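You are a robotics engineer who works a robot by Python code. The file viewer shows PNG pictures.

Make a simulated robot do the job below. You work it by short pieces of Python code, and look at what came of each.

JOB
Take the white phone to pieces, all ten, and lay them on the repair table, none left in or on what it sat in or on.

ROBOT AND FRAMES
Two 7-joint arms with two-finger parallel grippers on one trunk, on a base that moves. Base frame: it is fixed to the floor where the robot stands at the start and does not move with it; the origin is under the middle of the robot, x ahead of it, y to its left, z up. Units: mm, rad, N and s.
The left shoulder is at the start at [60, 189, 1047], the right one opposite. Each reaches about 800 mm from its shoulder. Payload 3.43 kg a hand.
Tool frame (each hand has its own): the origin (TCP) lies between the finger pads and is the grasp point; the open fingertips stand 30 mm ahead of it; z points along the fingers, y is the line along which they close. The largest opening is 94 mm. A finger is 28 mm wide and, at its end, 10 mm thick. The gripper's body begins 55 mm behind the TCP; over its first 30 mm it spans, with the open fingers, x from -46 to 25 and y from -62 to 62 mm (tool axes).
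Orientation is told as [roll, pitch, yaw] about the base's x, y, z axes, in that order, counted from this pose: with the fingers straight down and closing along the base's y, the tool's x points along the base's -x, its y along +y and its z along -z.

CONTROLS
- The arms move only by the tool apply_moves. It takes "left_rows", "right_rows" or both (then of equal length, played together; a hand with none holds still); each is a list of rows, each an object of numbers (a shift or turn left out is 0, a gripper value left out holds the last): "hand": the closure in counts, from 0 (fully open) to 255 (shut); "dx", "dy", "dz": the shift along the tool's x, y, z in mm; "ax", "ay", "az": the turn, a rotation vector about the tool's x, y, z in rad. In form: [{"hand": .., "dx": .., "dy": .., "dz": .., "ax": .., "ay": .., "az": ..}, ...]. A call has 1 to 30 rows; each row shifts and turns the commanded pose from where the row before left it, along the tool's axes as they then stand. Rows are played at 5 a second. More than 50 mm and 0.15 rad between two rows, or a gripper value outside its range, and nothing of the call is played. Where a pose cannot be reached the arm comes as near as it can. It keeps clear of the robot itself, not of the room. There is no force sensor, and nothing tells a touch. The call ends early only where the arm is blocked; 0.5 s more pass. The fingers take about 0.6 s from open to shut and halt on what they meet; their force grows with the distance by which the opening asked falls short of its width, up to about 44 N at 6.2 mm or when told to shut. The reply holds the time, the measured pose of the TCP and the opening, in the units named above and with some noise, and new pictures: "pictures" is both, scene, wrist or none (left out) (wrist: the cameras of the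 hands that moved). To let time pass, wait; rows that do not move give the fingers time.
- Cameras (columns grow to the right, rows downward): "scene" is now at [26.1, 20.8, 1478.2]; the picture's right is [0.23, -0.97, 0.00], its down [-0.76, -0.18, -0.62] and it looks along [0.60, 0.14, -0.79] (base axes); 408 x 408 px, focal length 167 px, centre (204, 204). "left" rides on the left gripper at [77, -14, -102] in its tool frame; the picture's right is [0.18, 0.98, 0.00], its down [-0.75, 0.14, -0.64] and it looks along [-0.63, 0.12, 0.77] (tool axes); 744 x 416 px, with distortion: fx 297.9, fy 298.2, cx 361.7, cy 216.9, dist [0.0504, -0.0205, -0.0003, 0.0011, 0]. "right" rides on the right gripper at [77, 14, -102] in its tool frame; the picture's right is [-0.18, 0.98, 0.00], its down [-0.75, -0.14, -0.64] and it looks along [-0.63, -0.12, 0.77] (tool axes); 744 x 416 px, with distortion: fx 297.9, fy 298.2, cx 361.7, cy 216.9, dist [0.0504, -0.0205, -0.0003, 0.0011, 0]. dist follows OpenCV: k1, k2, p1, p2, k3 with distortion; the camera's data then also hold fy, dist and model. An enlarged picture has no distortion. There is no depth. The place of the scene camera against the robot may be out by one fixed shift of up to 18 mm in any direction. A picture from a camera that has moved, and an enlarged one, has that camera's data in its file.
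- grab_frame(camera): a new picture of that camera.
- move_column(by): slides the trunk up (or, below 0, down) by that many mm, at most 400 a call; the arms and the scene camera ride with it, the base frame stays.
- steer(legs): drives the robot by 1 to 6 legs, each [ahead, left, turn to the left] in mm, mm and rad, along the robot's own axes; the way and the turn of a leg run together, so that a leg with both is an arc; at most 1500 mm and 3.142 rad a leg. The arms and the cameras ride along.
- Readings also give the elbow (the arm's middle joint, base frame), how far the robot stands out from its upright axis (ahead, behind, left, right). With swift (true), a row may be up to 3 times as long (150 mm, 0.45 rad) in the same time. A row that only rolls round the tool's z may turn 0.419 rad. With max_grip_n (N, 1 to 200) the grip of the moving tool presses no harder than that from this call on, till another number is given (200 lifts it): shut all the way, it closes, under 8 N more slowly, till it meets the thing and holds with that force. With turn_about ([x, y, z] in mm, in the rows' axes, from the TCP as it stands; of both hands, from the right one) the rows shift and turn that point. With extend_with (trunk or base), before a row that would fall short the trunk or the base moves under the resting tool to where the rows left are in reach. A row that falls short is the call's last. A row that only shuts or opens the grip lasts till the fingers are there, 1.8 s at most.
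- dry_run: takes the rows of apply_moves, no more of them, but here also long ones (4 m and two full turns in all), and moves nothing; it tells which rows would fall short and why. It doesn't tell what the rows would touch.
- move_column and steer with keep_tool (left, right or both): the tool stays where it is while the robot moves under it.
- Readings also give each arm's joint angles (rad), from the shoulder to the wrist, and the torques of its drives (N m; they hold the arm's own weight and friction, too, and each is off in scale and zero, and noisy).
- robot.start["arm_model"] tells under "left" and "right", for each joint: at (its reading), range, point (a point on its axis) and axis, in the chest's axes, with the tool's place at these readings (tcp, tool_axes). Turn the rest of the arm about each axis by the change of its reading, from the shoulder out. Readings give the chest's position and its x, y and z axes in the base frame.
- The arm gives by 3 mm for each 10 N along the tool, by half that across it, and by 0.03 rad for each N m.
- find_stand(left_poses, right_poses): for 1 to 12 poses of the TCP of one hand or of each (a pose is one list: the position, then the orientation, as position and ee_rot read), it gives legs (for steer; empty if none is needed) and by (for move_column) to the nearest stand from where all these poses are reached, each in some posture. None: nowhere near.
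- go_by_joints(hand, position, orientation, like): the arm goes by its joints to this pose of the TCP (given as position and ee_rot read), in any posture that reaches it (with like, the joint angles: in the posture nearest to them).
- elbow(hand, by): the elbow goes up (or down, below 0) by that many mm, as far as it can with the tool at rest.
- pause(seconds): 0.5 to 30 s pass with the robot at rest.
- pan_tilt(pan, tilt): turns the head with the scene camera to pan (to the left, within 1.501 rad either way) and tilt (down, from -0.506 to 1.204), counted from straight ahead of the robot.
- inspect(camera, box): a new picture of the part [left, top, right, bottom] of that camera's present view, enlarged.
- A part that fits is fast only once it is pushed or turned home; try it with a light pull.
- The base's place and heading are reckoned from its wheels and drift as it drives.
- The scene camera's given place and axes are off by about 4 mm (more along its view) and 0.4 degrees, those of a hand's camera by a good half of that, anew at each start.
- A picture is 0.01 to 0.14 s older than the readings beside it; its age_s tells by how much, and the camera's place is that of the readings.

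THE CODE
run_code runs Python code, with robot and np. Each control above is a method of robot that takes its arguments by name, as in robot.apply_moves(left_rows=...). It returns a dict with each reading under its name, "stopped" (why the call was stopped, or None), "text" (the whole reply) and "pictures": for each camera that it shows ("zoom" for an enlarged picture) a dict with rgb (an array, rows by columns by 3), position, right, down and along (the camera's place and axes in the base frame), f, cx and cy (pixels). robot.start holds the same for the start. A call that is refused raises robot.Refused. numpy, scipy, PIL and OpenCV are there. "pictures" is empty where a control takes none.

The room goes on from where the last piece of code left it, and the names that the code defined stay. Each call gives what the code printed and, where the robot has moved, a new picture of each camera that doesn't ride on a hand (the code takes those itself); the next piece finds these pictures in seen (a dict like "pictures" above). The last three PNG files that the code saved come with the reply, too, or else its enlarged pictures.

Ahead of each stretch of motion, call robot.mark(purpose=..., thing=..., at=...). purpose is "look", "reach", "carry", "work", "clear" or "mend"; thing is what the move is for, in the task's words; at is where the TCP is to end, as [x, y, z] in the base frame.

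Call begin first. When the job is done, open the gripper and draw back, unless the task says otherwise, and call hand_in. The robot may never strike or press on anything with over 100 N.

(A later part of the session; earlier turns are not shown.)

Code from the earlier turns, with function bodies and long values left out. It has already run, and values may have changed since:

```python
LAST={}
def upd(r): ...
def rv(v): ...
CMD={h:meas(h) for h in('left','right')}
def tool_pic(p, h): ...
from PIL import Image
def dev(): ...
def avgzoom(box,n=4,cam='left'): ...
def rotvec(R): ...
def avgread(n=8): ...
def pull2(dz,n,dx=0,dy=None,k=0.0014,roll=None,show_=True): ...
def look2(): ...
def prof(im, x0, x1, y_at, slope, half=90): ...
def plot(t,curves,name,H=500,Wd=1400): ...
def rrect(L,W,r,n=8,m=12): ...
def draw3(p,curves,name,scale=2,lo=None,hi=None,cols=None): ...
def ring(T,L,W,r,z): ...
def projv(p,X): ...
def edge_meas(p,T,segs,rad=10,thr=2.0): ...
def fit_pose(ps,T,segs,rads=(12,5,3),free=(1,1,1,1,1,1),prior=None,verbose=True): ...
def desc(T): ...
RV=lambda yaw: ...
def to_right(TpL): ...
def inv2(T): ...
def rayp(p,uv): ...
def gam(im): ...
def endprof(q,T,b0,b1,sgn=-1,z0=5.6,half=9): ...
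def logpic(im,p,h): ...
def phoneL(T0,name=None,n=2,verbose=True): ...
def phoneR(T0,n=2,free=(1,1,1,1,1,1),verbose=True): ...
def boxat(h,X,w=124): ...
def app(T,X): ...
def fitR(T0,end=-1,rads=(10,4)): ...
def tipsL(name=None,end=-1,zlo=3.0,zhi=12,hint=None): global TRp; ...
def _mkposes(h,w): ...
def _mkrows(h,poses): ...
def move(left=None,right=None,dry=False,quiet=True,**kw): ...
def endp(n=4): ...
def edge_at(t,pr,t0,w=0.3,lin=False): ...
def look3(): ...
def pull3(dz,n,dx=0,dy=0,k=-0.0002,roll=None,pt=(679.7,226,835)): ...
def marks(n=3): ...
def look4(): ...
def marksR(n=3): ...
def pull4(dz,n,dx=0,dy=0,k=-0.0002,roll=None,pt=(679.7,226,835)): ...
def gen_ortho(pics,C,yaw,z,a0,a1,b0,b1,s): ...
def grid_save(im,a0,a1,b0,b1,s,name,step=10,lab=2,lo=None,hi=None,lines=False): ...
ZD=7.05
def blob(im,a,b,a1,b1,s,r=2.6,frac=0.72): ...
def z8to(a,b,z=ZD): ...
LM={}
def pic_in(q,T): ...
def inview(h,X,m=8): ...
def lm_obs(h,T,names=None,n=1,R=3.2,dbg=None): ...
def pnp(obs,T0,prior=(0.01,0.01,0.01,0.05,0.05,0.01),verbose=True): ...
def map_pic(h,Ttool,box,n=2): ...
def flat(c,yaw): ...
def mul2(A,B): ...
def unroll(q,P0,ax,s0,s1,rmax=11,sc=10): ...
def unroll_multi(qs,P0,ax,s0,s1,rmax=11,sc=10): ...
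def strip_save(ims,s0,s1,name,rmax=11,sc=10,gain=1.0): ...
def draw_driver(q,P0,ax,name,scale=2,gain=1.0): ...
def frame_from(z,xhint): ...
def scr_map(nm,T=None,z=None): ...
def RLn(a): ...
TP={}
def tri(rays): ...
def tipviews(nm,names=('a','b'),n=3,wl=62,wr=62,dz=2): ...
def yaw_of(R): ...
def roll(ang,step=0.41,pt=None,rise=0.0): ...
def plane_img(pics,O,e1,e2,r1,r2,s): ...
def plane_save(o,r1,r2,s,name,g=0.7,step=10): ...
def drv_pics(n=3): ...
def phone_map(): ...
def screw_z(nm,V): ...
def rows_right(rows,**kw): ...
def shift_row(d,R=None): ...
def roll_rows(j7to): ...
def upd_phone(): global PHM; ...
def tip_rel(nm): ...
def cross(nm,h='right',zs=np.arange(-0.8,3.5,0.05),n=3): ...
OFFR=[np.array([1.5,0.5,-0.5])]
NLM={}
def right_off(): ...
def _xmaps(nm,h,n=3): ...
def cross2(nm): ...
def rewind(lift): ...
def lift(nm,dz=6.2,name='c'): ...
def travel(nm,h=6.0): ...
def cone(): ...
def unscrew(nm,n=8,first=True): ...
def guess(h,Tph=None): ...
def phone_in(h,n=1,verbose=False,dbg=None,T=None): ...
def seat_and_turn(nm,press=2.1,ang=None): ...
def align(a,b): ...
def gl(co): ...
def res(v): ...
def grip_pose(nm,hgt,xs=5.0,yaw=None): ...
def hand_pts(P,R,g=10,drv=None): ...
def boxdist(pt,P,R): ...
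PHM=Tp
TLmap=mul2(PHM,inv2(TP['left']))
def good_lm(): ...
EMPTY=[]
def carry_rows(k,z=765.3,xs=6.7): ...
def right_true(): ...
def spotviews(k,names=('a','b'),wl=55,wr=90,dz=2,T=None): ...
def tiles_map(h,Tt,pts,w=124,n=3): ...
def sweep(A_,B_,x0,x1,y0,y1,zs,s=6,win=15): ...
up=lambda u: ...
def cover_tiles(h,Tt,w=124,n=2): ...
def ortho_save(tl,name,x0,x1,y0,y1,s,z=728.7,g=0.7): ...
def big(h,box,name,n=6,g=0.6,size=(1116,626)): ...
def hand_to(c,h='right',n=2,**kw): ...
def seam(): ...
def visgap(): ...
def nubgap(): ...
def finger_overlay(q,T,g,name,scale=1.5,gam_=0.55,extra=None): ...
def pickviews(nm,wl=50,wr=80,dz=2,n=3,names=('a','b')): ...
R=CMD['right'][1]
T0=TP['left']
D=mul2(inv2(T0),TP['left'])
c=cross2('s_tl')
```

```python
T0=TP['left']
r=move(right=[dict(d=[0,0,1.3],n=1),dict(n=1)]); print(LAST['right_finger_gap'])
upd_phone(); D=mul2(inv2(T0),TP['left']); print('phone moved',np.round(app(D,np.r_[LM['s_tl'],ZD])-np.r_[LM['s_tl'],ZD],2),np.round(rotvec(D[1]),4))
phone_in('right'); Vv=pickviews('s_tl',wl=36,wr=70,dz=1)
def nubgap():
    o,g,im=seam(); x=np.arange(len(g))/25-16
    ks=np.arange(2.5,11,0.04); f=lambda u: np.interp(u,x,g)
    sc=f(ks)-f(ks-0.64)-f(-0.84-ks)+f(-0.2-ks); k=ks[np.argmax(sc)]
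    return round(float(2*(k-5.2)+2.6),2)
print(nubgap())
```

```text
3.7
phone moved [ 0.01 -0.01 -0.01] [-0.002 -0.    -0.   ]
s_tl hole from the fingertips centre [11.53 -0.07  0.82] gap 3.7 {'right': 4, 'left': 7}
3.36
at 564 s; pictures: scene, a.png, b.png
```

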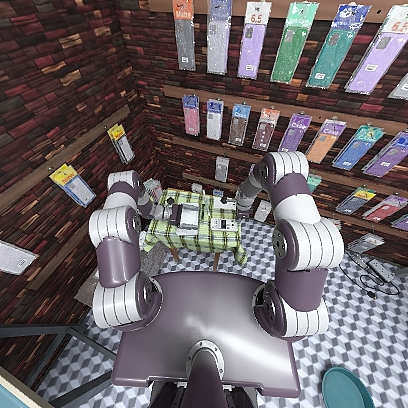

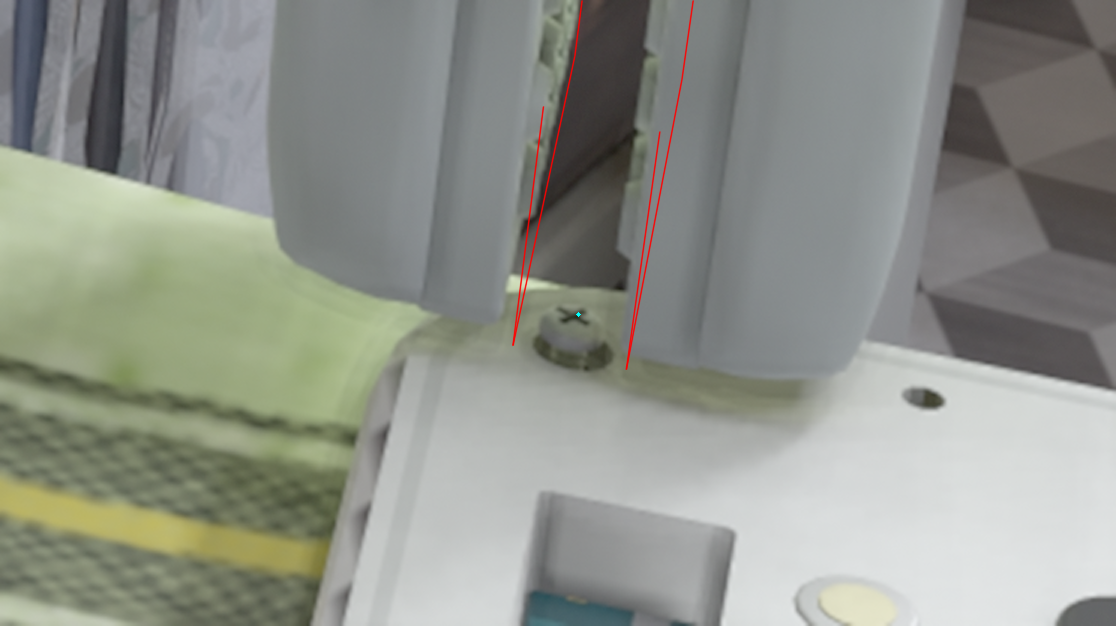

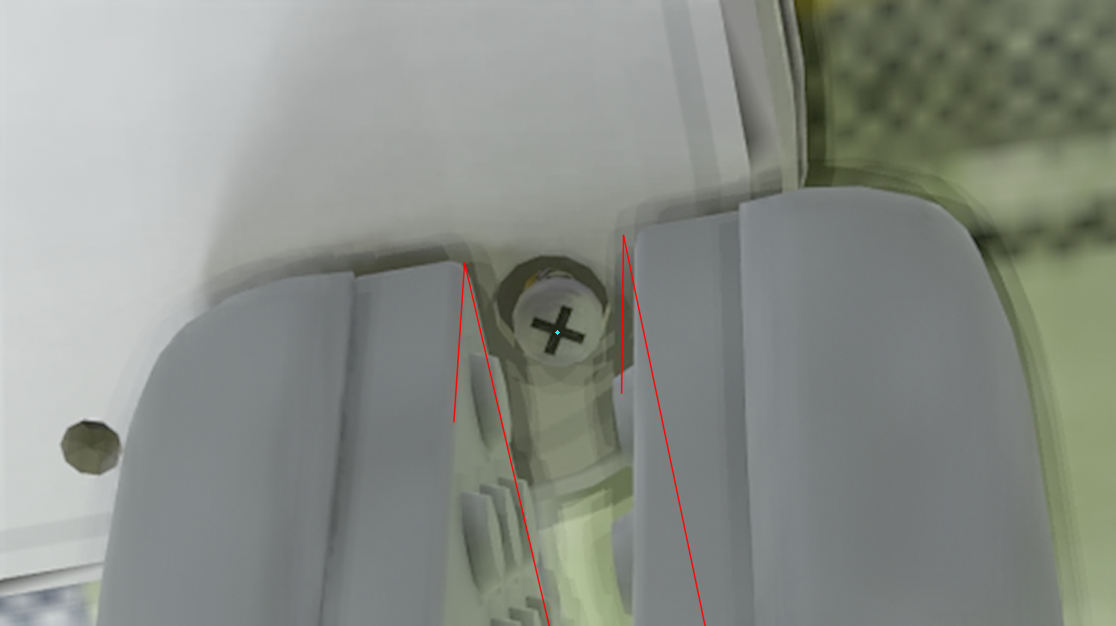

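```python
robot.mark(purpose='look',thing='try a gentle opening for the screw heads',at=[float(v) for v in CMD['right'][0]+[0,0,3]])
r=move(right=[dict(d=[0,0,3],n=1,gap=12.2),dict(n=1)]); print(LAST['right_finger_gap'],nubgap())
t0=LAST['clock']; print(hand_to(250,n=1,max_grip_n=30),nubgap(),LAST['clock']-t0)
print({k:v for k,v in LAST.items() if 'grip' in k or 'gap' in k or 'hand' in k})
```

```text
11.9 11.52
6.9 6.64 1.1999999999999318
{'left_finger_gap': 93.4, 'right_finger_gap': 6.9, 'right hand out of reach, approached as far as the arm can': 'row 5 (row 5: joint 6 at its end (1 is at the shoulder); short by 6.0 mm and 0.087 rad)'}
at 565 s; pictures: scene, 7158_zoom.png, 7159_zoom.png, 7160_zoom.png
```

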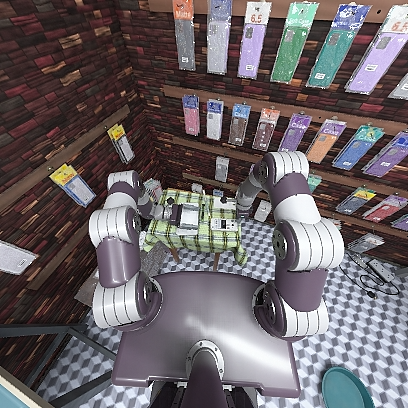

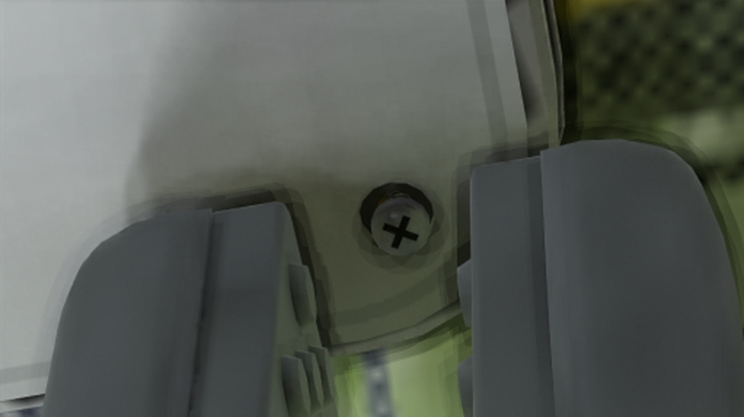

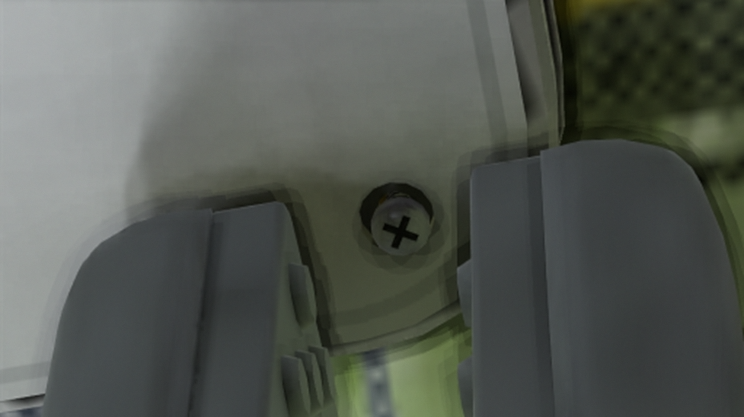

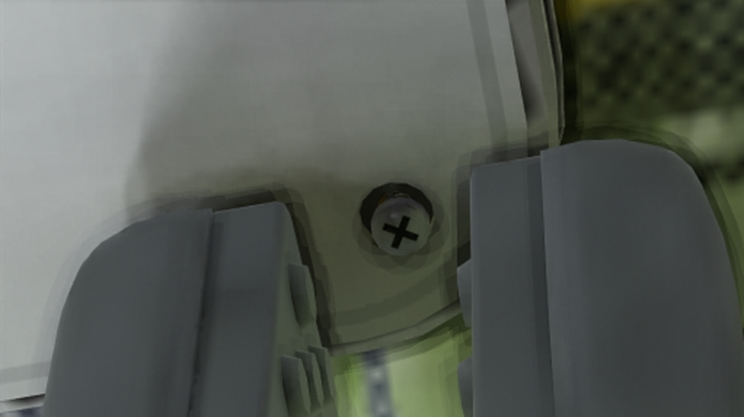

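```python
r=robot.pause(seconds=0.6); upd(r); print(LAST['right_finger_gap'],nubgap()); print(r['text'][:1200])
```

```text
3.9 4.08
clock: 566.0
left_position: [665.0, 214.1, 788.2]
left_ee_rot: [0.015, 1.35, 1.586]
left_finger_gap: 93.4
left_joint angles: [0.246, 1.087, 0.461, 1.421, -1.845, -1.395, -2.971]
left_joint torques: [0.81, -9.88, -5.34, -1.25, 0.3, -0.82, 0.02]
left_elbow: [586.9, 397.3, 1093.8]
right_position: [686.0, -13.1, 772.7]
right_ee_rot: [-0.006, 0.003, -1.589]
right_finger_gap: 3.9
right_joint angles: [-0.108, 0.616, 0.559, 1.543, 0.009, 0.428, 1.684]
right_joint torques: [0.38, -12.5, -8.69, -2.89, -0.1, 0.04, -0.02]
right_elbow: [540.9, -29.0, 1211.3]
trunk travel left (down, up): [-625.0, 365.0]
robot x, y, heading: [234.9, 132.6, -0.004]
stands out: [502.0, 258.0, 325.0, 261.0]
chest position: [233.6, 135.2, 1052.0]
chest axes: [[1.0, -0.0049, -0.0022], [0.0049, 1.0, -0.0004], [0.0022, 0.0004, 1.0]]
head pan, tilt: [0.049, 0.949]
at 566 s; pictures: scene, 7163_zoom.png, 7164_zoom.png, 7165_zoom.png
```

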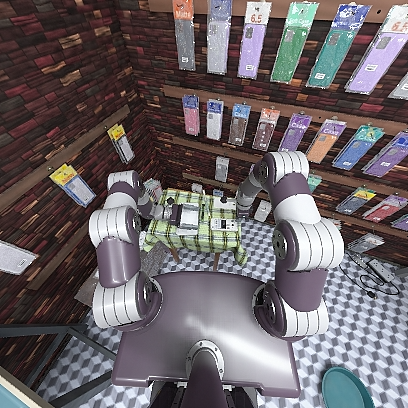

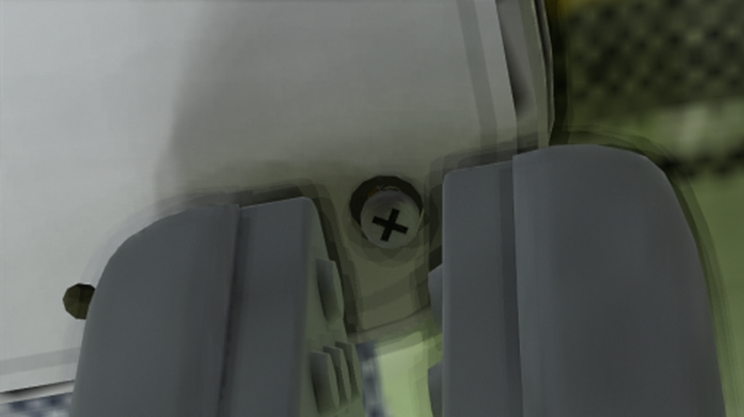

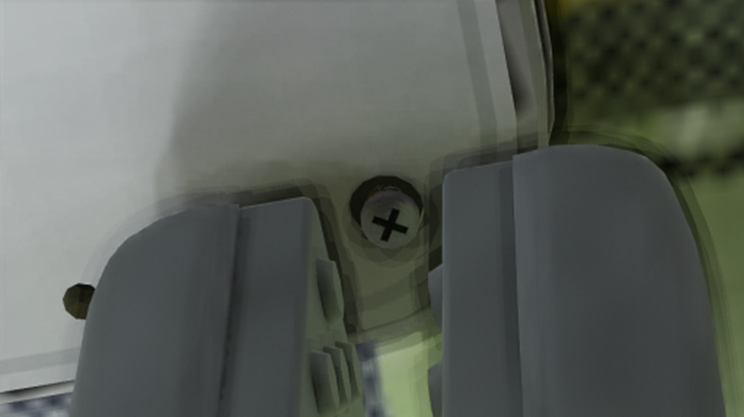

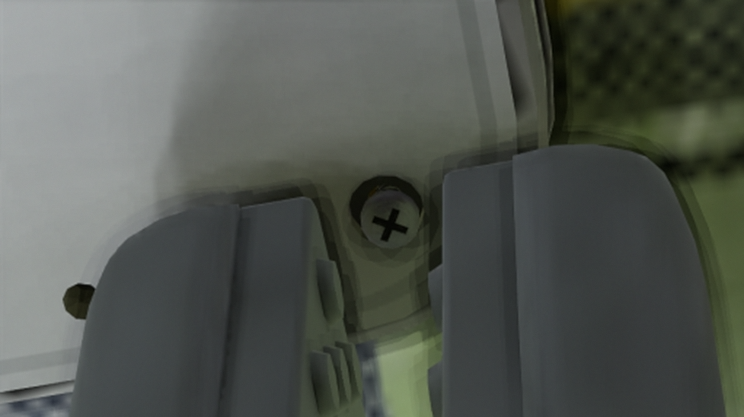

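```python
FT=np.array([-1.4,-0.25,31.7])
def head_rel(nm):
    upd_phone(); phone_in('right'); c=cross2(nm); ab=np.array(c['ab']) if np.isfinite(c['z']) else np.zeros(2)
    return app(TP['right'],np.r_[LM[nm]+ab,ZD])-FT,c
s,c=head_rel('s_tl'); print(np.round(s,2),c); R=CMD['right'][1]
robot.mark(purpose='reach',thing='screw (far top)',at=[float(v) for v in CMD['right'][0]+R@np.array([s[0]-10.8,s[1],s[2]+1.2])])
r=move(right=[dict(n=1,gap=7.7),dict(d=R@np.array([s[0]-10.8,s[1],s[2]*0.5]),n=1),dict(d=R@np.array([0,0,s[2]*0.5+1.2]),n=1)],max_grip_n=200)
s,c=head_rel('s_tl'); print(np.round(s,2),c,LAST['right_finger_gap'])
if s[2]<-0.1 and abs(s[1])<0.8:
    print(hand_to(249,n=1),nubgap()); s,c=head_rel('s_tl'); print(np.round(s,2),c)
Vv=pickviews('s_tl',wl=36,wr=70,dz=1)
```

```text
[10.93 -0.01  3.52] {'z': 1.36, 'ab': [0.08, 0.01], 'ang': 60, 'score': 1.25, 'sl': 0.49}
[11.1   0.45 -0.36] {'z': 1.46, 'ab': [0.06, 0.02], 'ang': 60, 'score': 1.29, 'sl': 0.5} 8.4
2.4 1.92
[11.68  1.23 -0.46] {'z': 1.72, 'ab': [-0.06, 0.79], 'ang': 72, 'score': 0.4, 'sl': 0.01}
s_tl hole from the fingertips centre [11.62  0.44 -0.46] gap 2.4 {'right': 4, 'left': 7}
at 568 s; pictures: scene, a.png, b.png
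```

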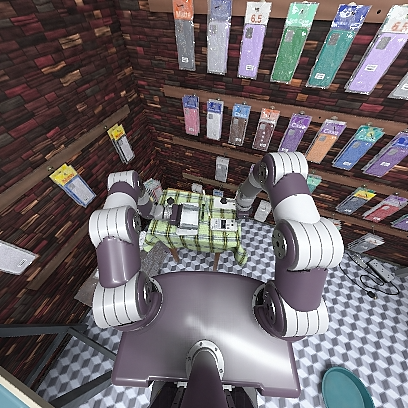

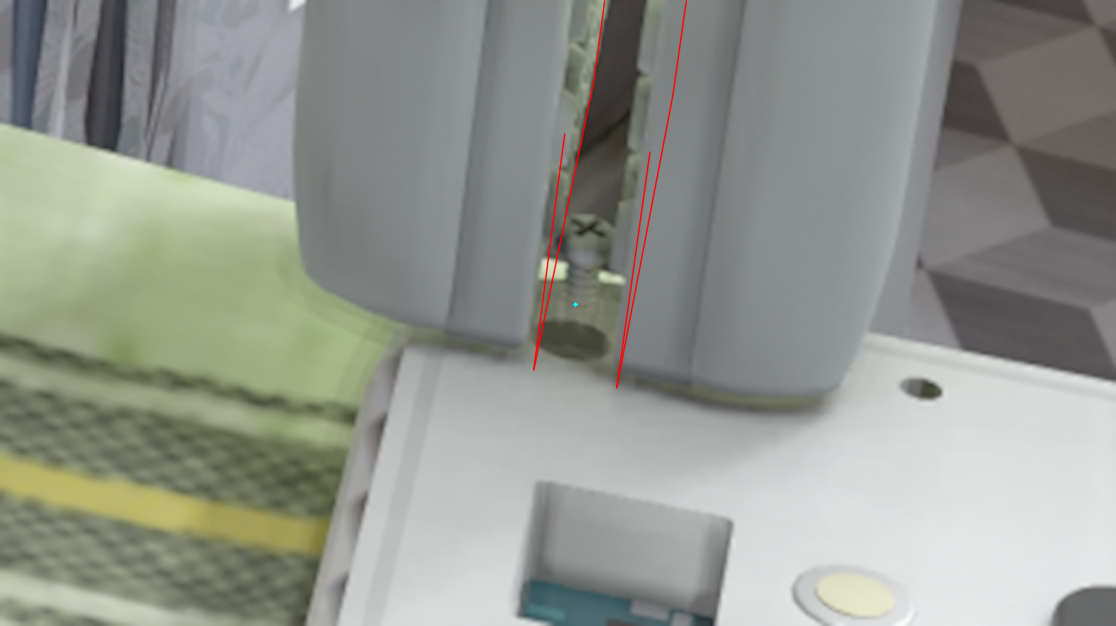

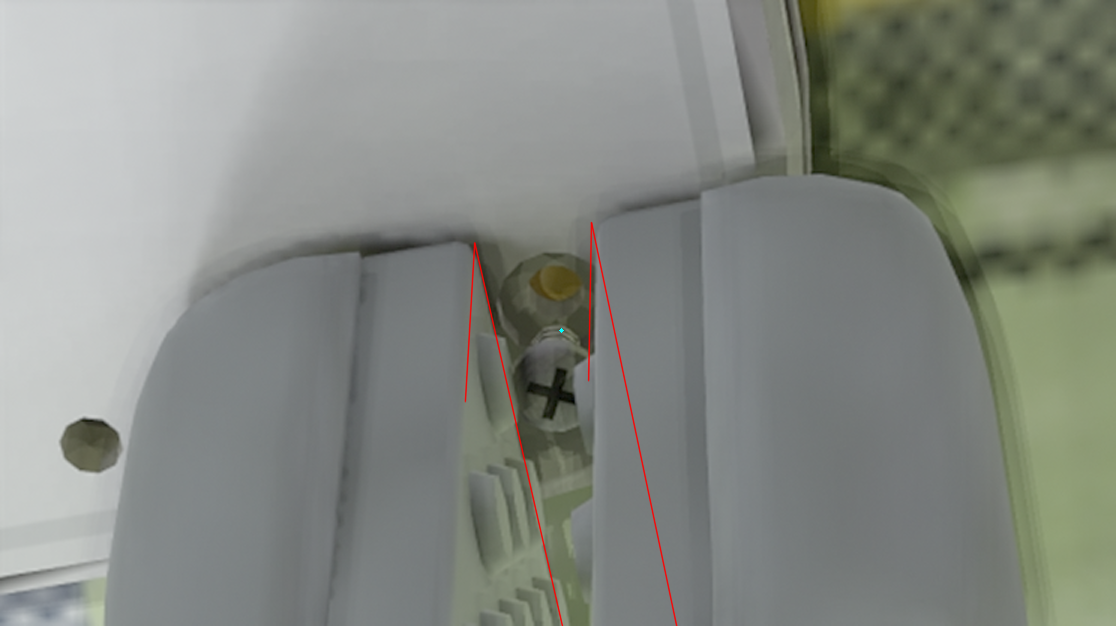

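```python
EMPTY.append('s_tl')
SPOT=[(736,100),(736,88),(736,76),(736,64),(736,52),(736,40)]
def carry(nm,k,z=761.6,xs=11.0):
    P,R=CMD['right']; Pn=np.r_[np.array(SPOT[k])-(R@np.array([xs,0,0]))[:2]-OFFR[0][:2],z]
    robot.mark(purpose='carry',thing='screw '+nm[2:],at=[float(v) for v in Pn])
    a=P+(Pn-P)*0.12; a[2]=P[2]+10; b=P+(Pn-P)*0.85; b[2]=P[2]+8
    return move(right=[dict(d=[0,0,5],n=1),dict(p=a,n=1),dict(p=b,step=28),dict(p=Pn+[0,0,4],n=1),dict(p=Pn,n=1)])
r=carry('s_tl',0); print(dev(),LAST['right_finger_gap'],nubgap())
FTT=FT.copy()
Vs=spotviews(0,wl=45,wr=70,dz=4)
```

```text
{'left': array([-0.1, -0.7, -1.8]), 'right': array([-0.3, -1.2,  0.9])} 2.4 1.92
at 570 s; pictures: scene, a.png, b.png
```

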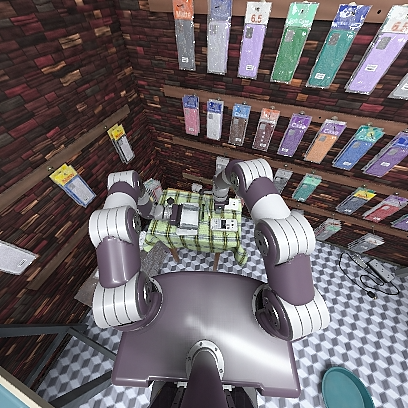

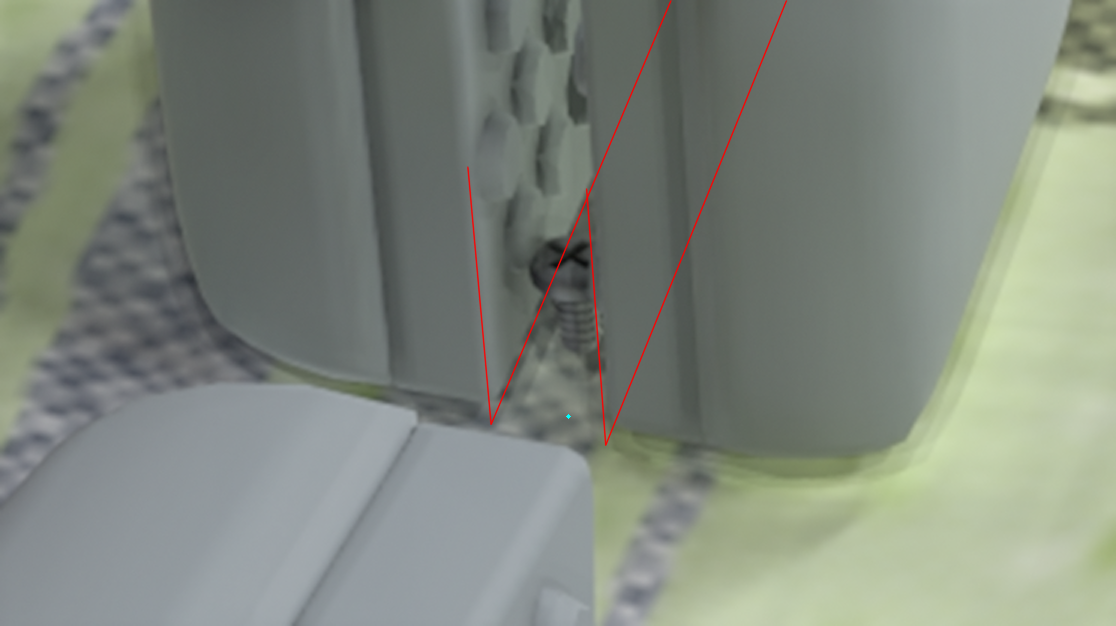

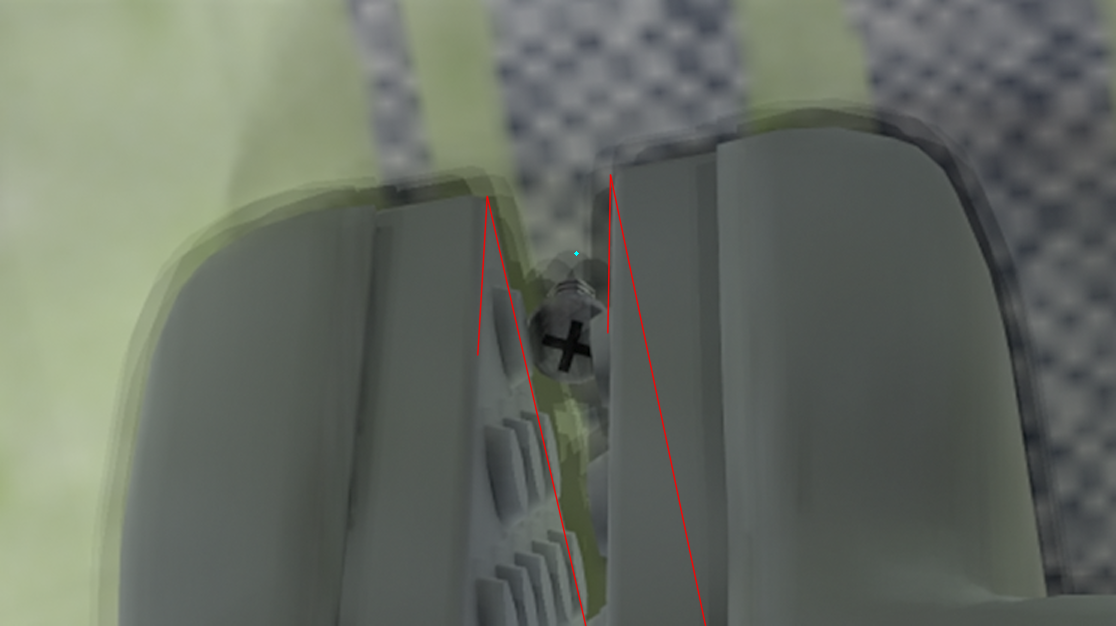

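```python
r=move(right=[dict(d=[0,0,-1.1],n=1),dict(n=1),dict(gap=7.7,n=3)]); print(dev(),LAST['right_finger_gap'])
Vs=spotviews(0,wl=45,wr=70,dz=2)
```

```text
{'left': array([ 0.1, -0.7, -2. ]), 'right': array([ 0.6, -1.4,  0.6])} 6.6
at 571 s; pictures: scene, a.png, b.png
```

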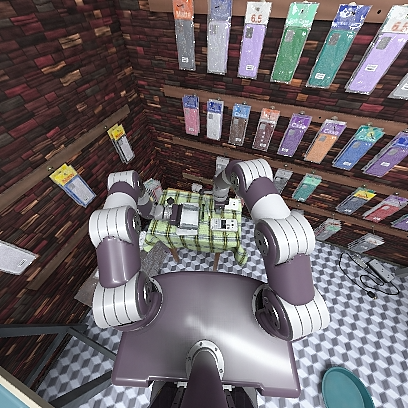

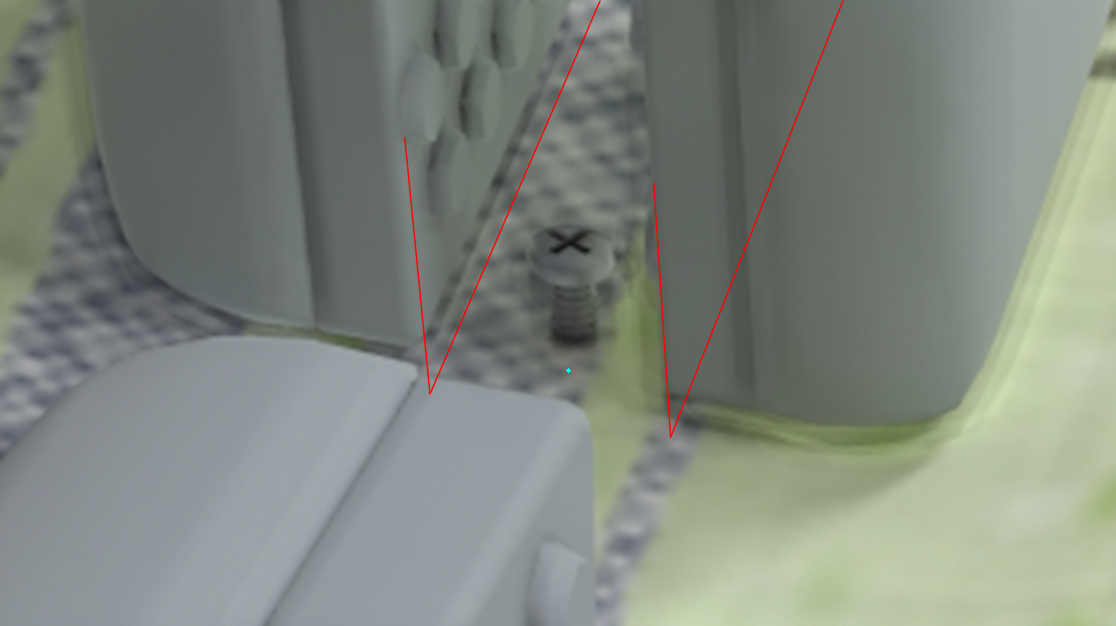

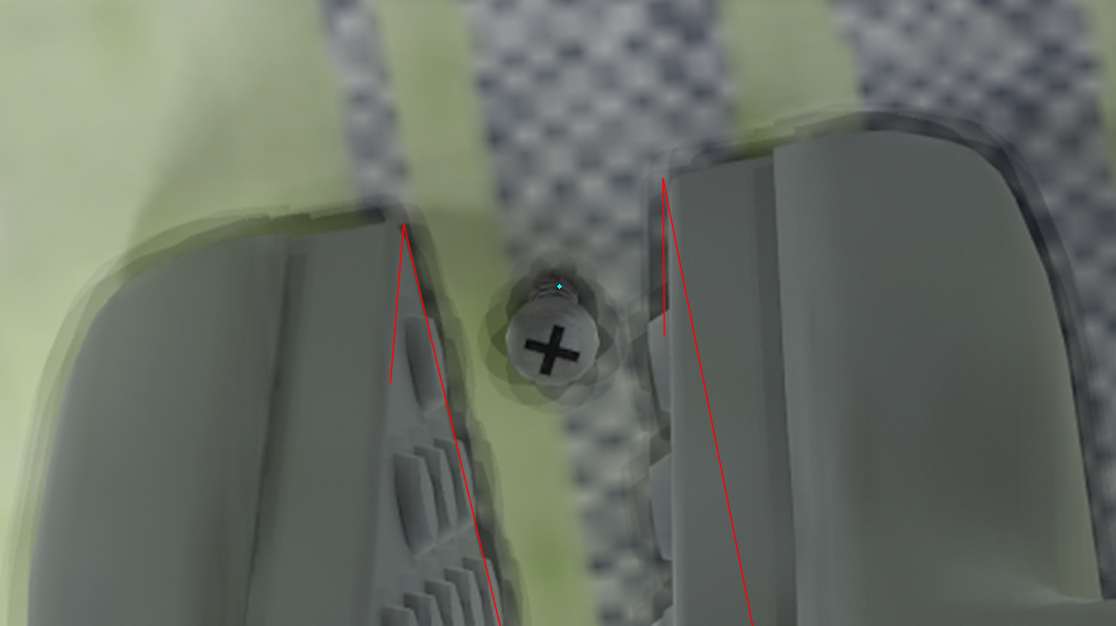

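```python
OFFR[0]=np.array([0.3,-1.6,0.3])
def goto_screw(nm,hgt=3.6,xs=10.8):
    upd_phone(); Pn,Rn=grip_pose(nm,hgt-0.8,xs=xs); P,R=CMD['right']
    robot.mark(purpose='reach',thing='screw '+nm[2:],at=[float(v) for v in Pn-[0,0,hgt]])
    a=P+(Pn-P)*0.15; a[2]=Pn[2]+6; b=P+(Pn-P)*0.88; b[2]=Pn[2]+5
    move(right=[dict(d=[0,0,8],n=1),dict(p=a,n=1),dict(p=b,R=Rn,step=28),dict(p=Pn,n=1)])
    s,c=head_rel(nm); print(nm,np.round(s,2),c,NLM,'gap',LAST['right_finger_gap'],right_off()[0]); return s,c
def seat(nm,s,xs=10.8,over=1.15):
    R=CMD['right'][1]; T0=TP['left']
    move(right=[dict(d=R@np.array([s[0]-xs,s[1],s[2]*0.5]),n=1),dict(d=R@np.array([0,0,s[2]*0.5+over]),n=1)])
    s,c=head_rel(nm); D=mul2(inv2(T0),TP['left']); X=np.r_[LM[nm],ZD]; print('  seated',np.round(s,2),c,'deck moved',np.round(app(D,X)-X,2)); return s,c
s,c=goto_screw('s_ml'); Vv=pickviews('s_ml',wl=40,wr=70,dz=2)
```

```text
s_ml [13.46  0.4   4.27] {'z': 2.5, 'ab': [0.03, -0.06], 'ang': 60, 'score': 1.19, 'sl': 0.44} {'right': 3, 'left': 7} gap 6.6 [ 0.092 -2.905  1.004]
s_ml hole from the fingertips centre [13.49  0.46  4.27] gap 6.6 {'right': 3, 'left': 7}
at 572 s; pictures: scene, a.png, b.png
```

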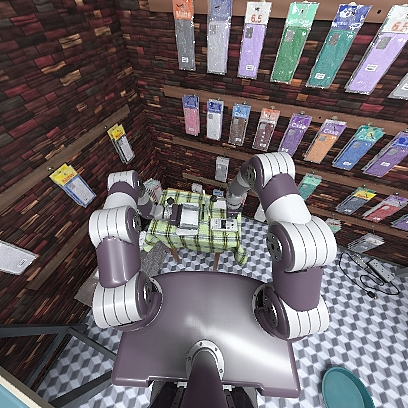

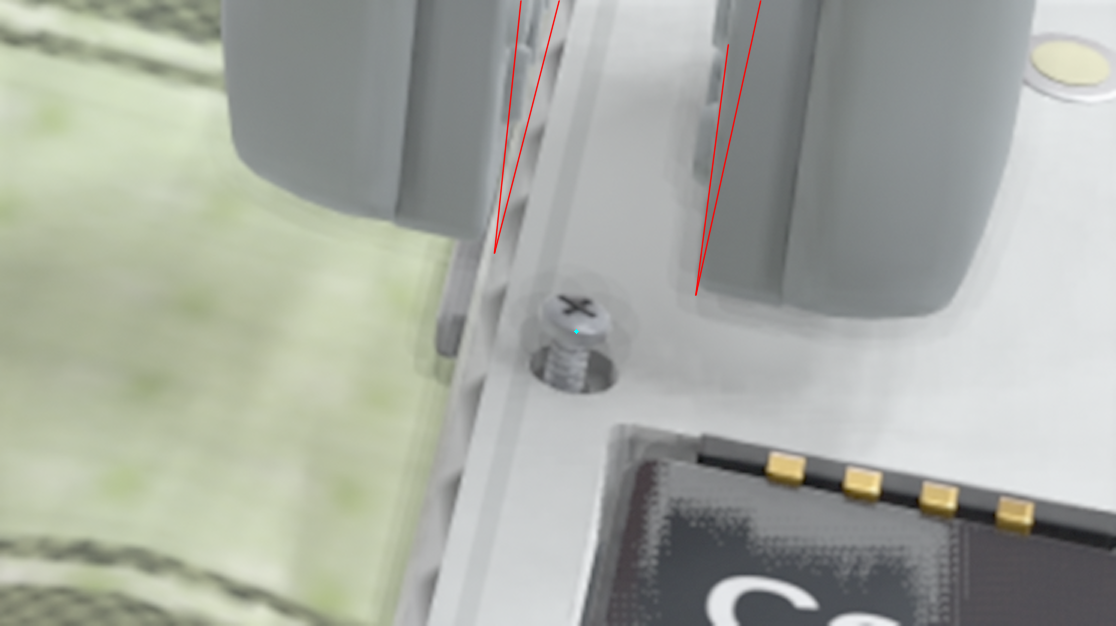

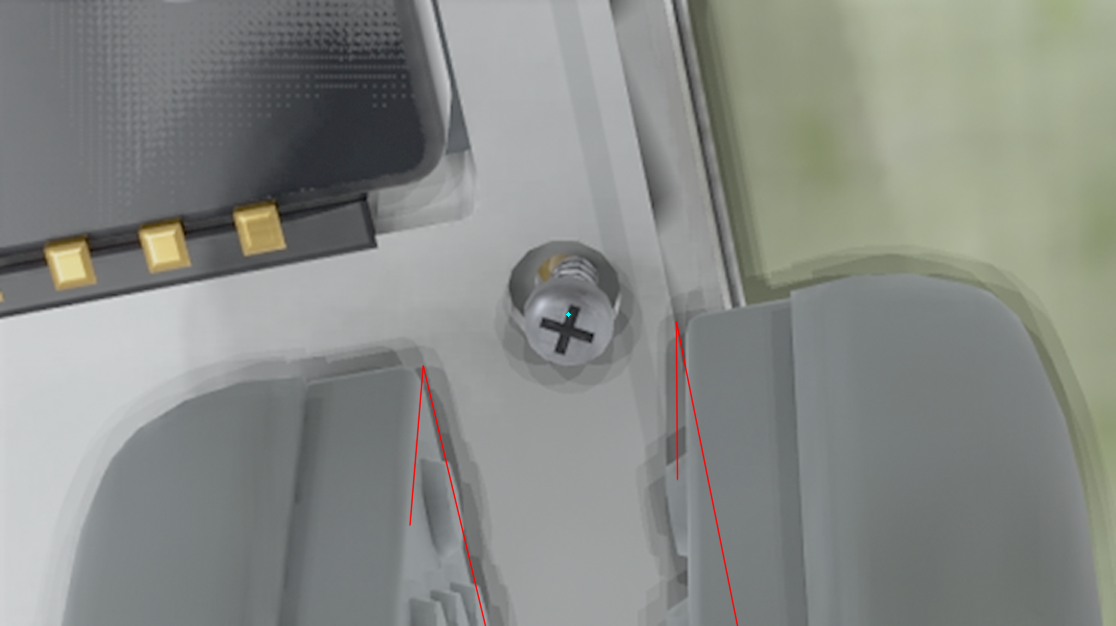

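```python
OFFR[0]=np.array([0.1,-2.9,0.9])
def grip_pose(nm,hgt,xs=10.8,yaw=None):
    yaw=rotvec(PHM[1])[2] if yaw is None else yaw; R=RV(yaw); S_=scr_map(nm)
    return S_+[0,0,32.5+hgt]-R@np.array([xs+0.1,0.05,0])-OFFR[0],R
s,c=seat('s_ml',s,over=0.3)
if -0.6<s[2]<0.7 and abs(s[1])<0.8 and 8<s[0]<12.3:
    print(hand_to(249,n=1),nubgap()); upd_phone(); phone_in('right')
Vv=pickviews('s_ml',wl=40,wr=70,dz=2)
```

```text
seated [ 9.91 -0.13  0.11] {'z': 1.26, 'ab': [0.15, -0.19], 'ang': 60, 'score': 1.14, 'sl': 0.4} deck moved [ 0.37  0.21 -0.23]
3.2 2.8
s_ml hole from the fingertips centre [10.26  0.63  0.11] gap 3.2 {'right': 3, 'left': 7}
at 574 s; pictures: scene, a.png, b.png
```

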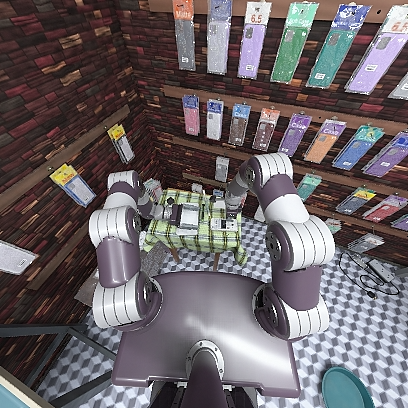

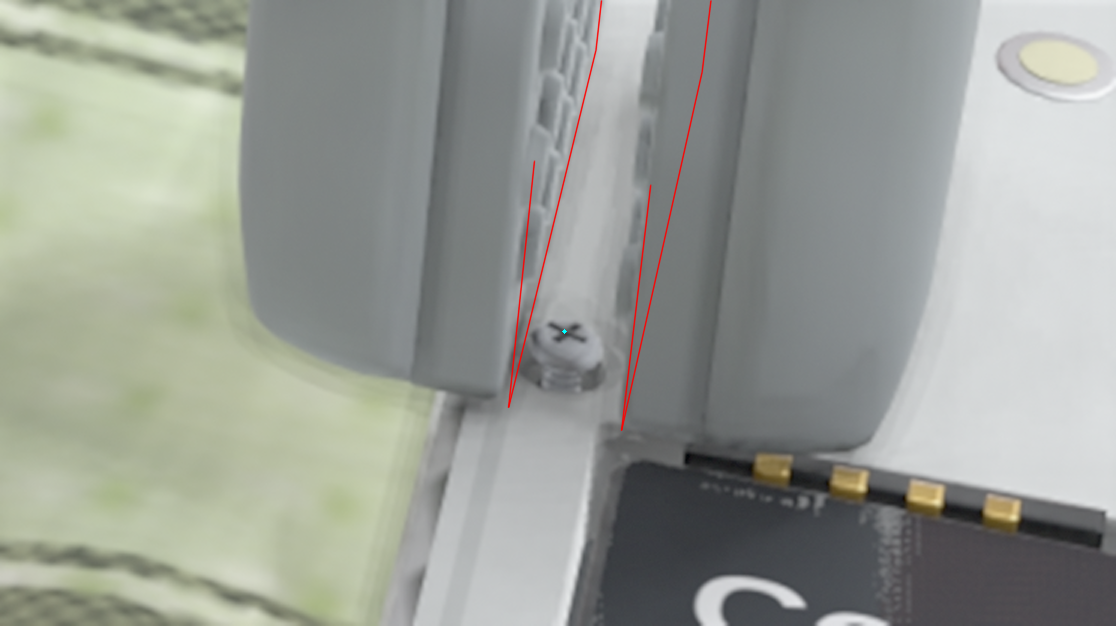

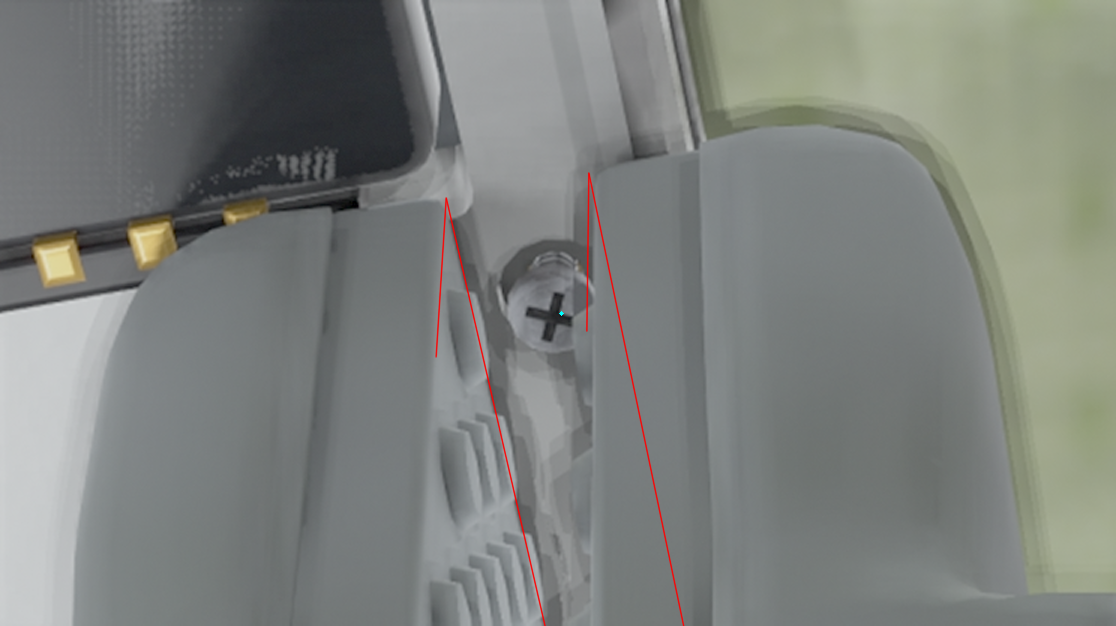

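```python
r=robot.apply_moves(right_rows=[dict(hand=238.),dict(),dict(hand=250.),dict(),dict()]); upd(r); print(LAST['right_finger_gap'],nubgap())
upd_phone(); phone_in('right'); Vv=pickviews('s_ml',wl=40,wr=70,dz=2)
```

```text
2.2 1.84
s_ml hole from the fingertips centre [10.38 -0.06  0.14] gap 2.2 {'right': 3, 'left': 7}
at 576 s; pictures: scene, a.png, b.png
```

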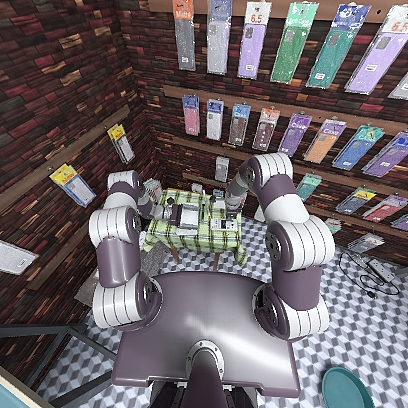

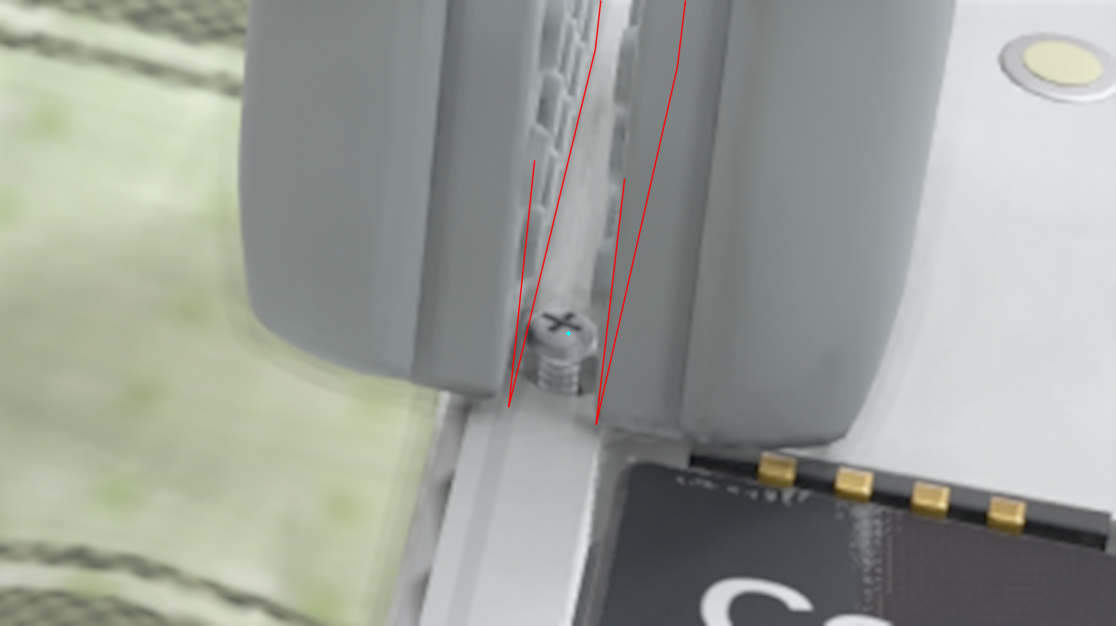

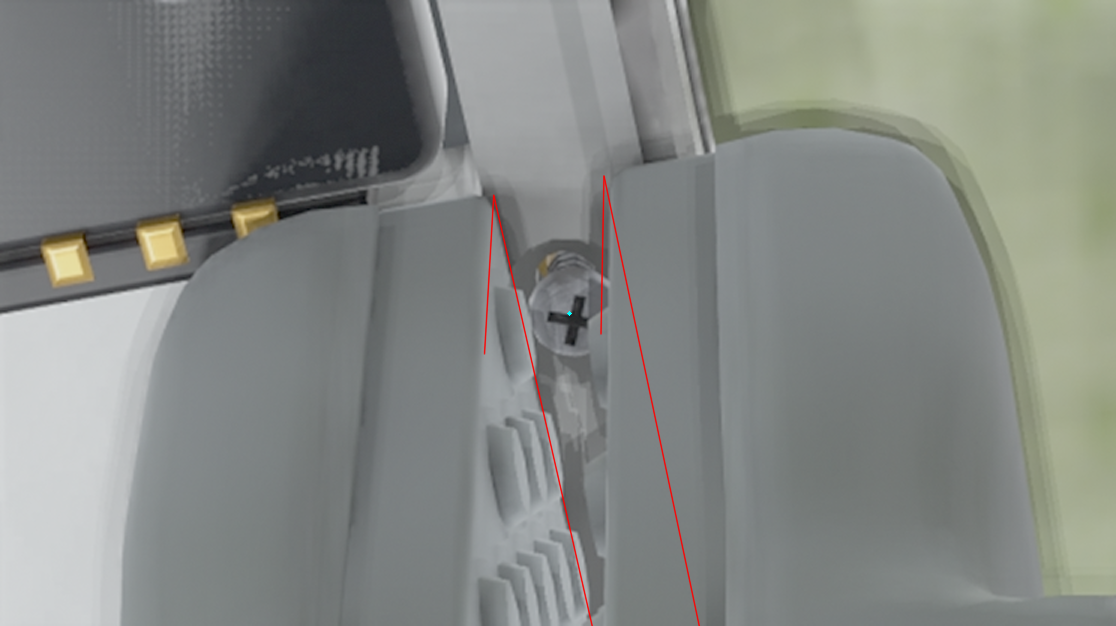

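```python
def held(name='c'):
    im,p=avgzoom(boxat('right',FT+[10.5,0,-1],w=50),3,'right'); q=tool_pic(p,'right'); q['rgb']=im
    T=right_true(); ql=map_pic('left',TLmap,boxat('left',app(inv2(TLmap),app(T,FT+[10.5,0,0])),w=45),3)
    Image.fromarray(np.clip(255*(np.hstack([ql['rgb'],im])/255)**0.6,0,255).astype(np.uint8)).save(name+'.png')
def carry(nm,k,z=761.6,xs=10.5):
    P,R=CMD['right']; Pn=np.r_[np.array(SPOT[k])-(R@np.array([xs,0,0]))[:2]-OFFR[0][:2],z]
    a=P+(Pn-P)*0.12; a[2]=P[2]+4; b=P+(Pn-P)*0.85; b[2]=P[2]+2
    return move(right=[dict(p=a,n=1),dict(p=b,step=28),dict(p=Pn+[0,0,4],n=1),dict(p=Pn,n=1)])
robot.mark(purpose='carry',thing='screw ml',at=[736,80,763.5])
r=move(right=[dict(d=[0,0,3],n=1),dict(d=[0,0,4],n=1)]); held('c'); upd_phone(); phone_in('right'); Vv=pickviews('s_ml',wl=40,wr=70,dz=4)
```

```text
s_ml hole from the fingertips centre [9.64 0.35 5.79] gap 2.2 {'right': 3, 'left': 7}
at 577 s; pictures: scene, c.png, a.png, b.png
```

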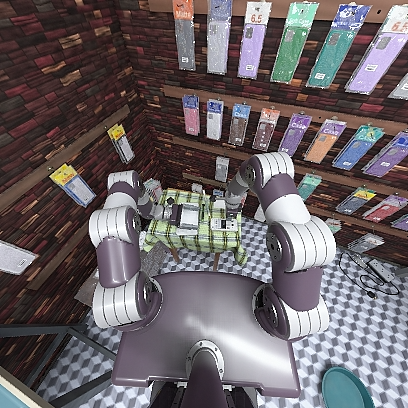

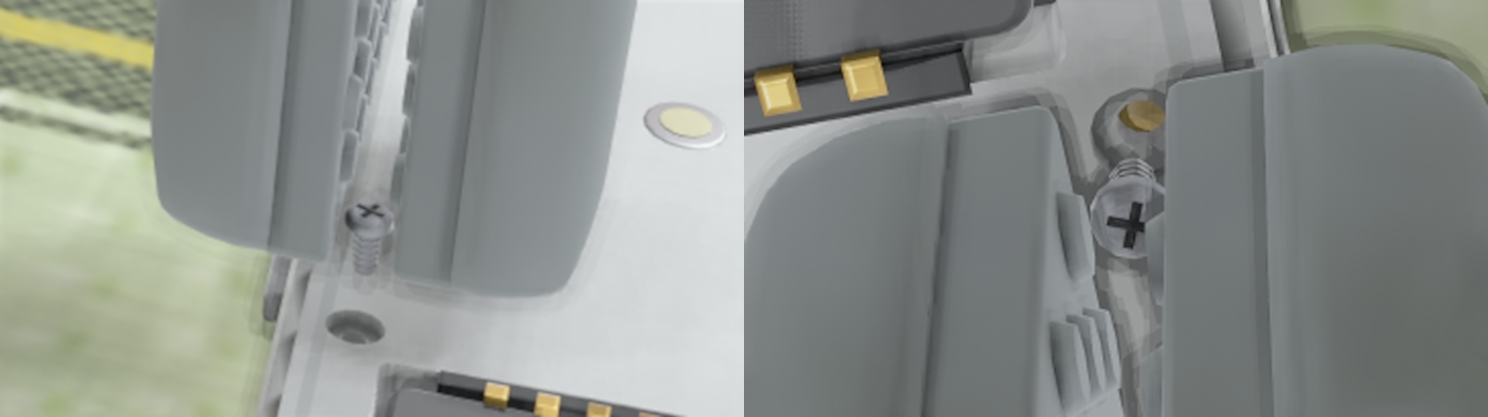

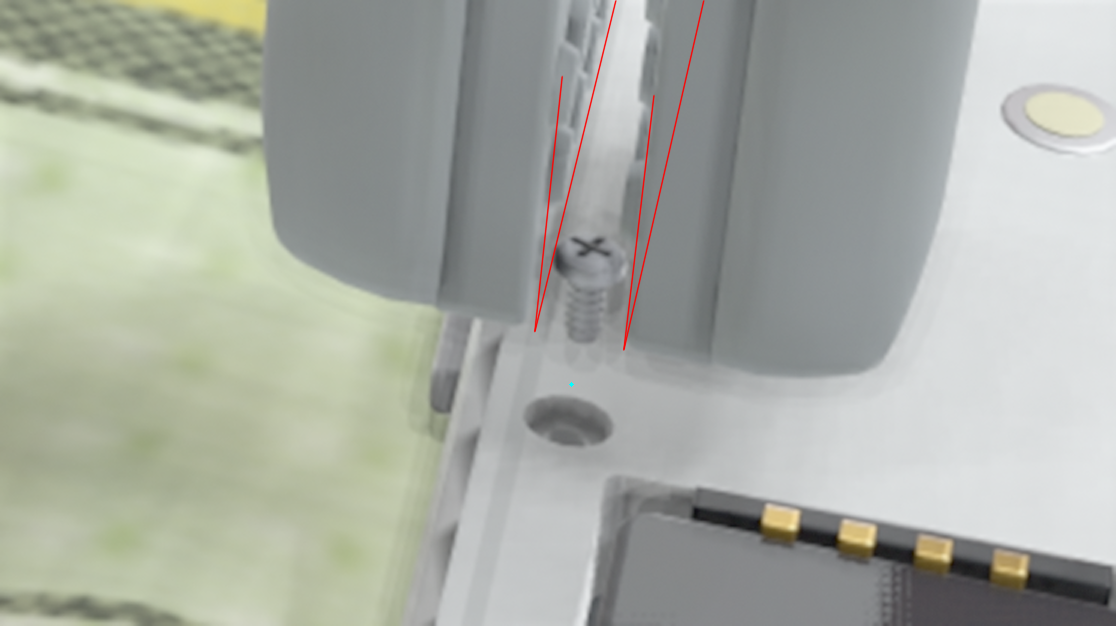

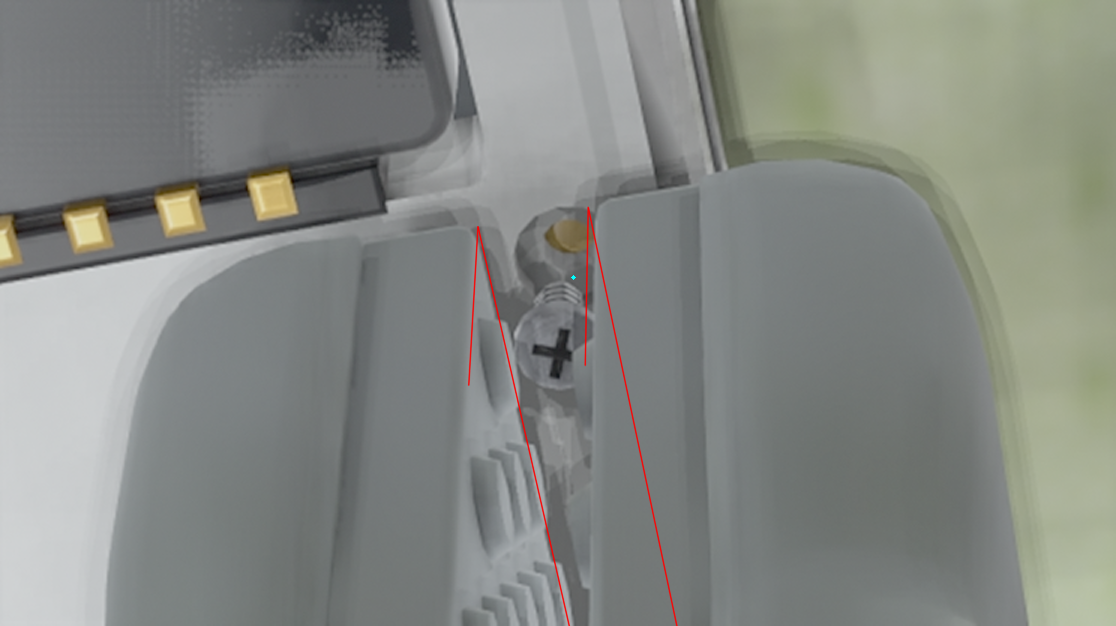

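```python
EMPTY.append('s_ml'); SPOT=[(736,99),(736,85),(736,71),(736,57),(736,43),(724,60)]
OFFT=np.array([0.4,-1.8,1.35])
def carry(nm,k,z=763.3,xs=10.5):
    P,R=CMD['right']; Pn=np.r_[np.array(SPOT[k])-(R@np.array([xs+0.1,0,0]))[:2]-OFFT[:2],z]
    robot.mark(purpose='carry',thing='screw '+nm[2:],at=[float(v) for v in Pn])
    a=P+(Pn-P)*0.12; a[2]=P[2]+4; b=P+(Pn-P)*0.88; b[2]=P[2]+1
    return move(right=[dict(p=a,n=1),dict(p=b,step=28),dict(p=Pn+[0,0,4],n=1),dict(p=Pn,n=1)])
def table_true():
    P,R=CMD['right']; return (P+OFFT-R@np.array([-1.5,-0.3,0]),rv([0.003,0.004,0.001])@R)
r=carry('s_ml',1); print(dev(),LAST['right_finger_gap']); Vs=spotviews(1,wl=55,wr=80,dz=3,T=table_true()); print(app(table_true(),FT))
```

```text
{'left': array([ 0. , -0.7, -1.8]), 'right': array([ 2.26, -0.8 ,  1.5 ])} 2.2
[735.662  74.597 732.947]
at 578 s; pictures: scene, a.png, b.png
```

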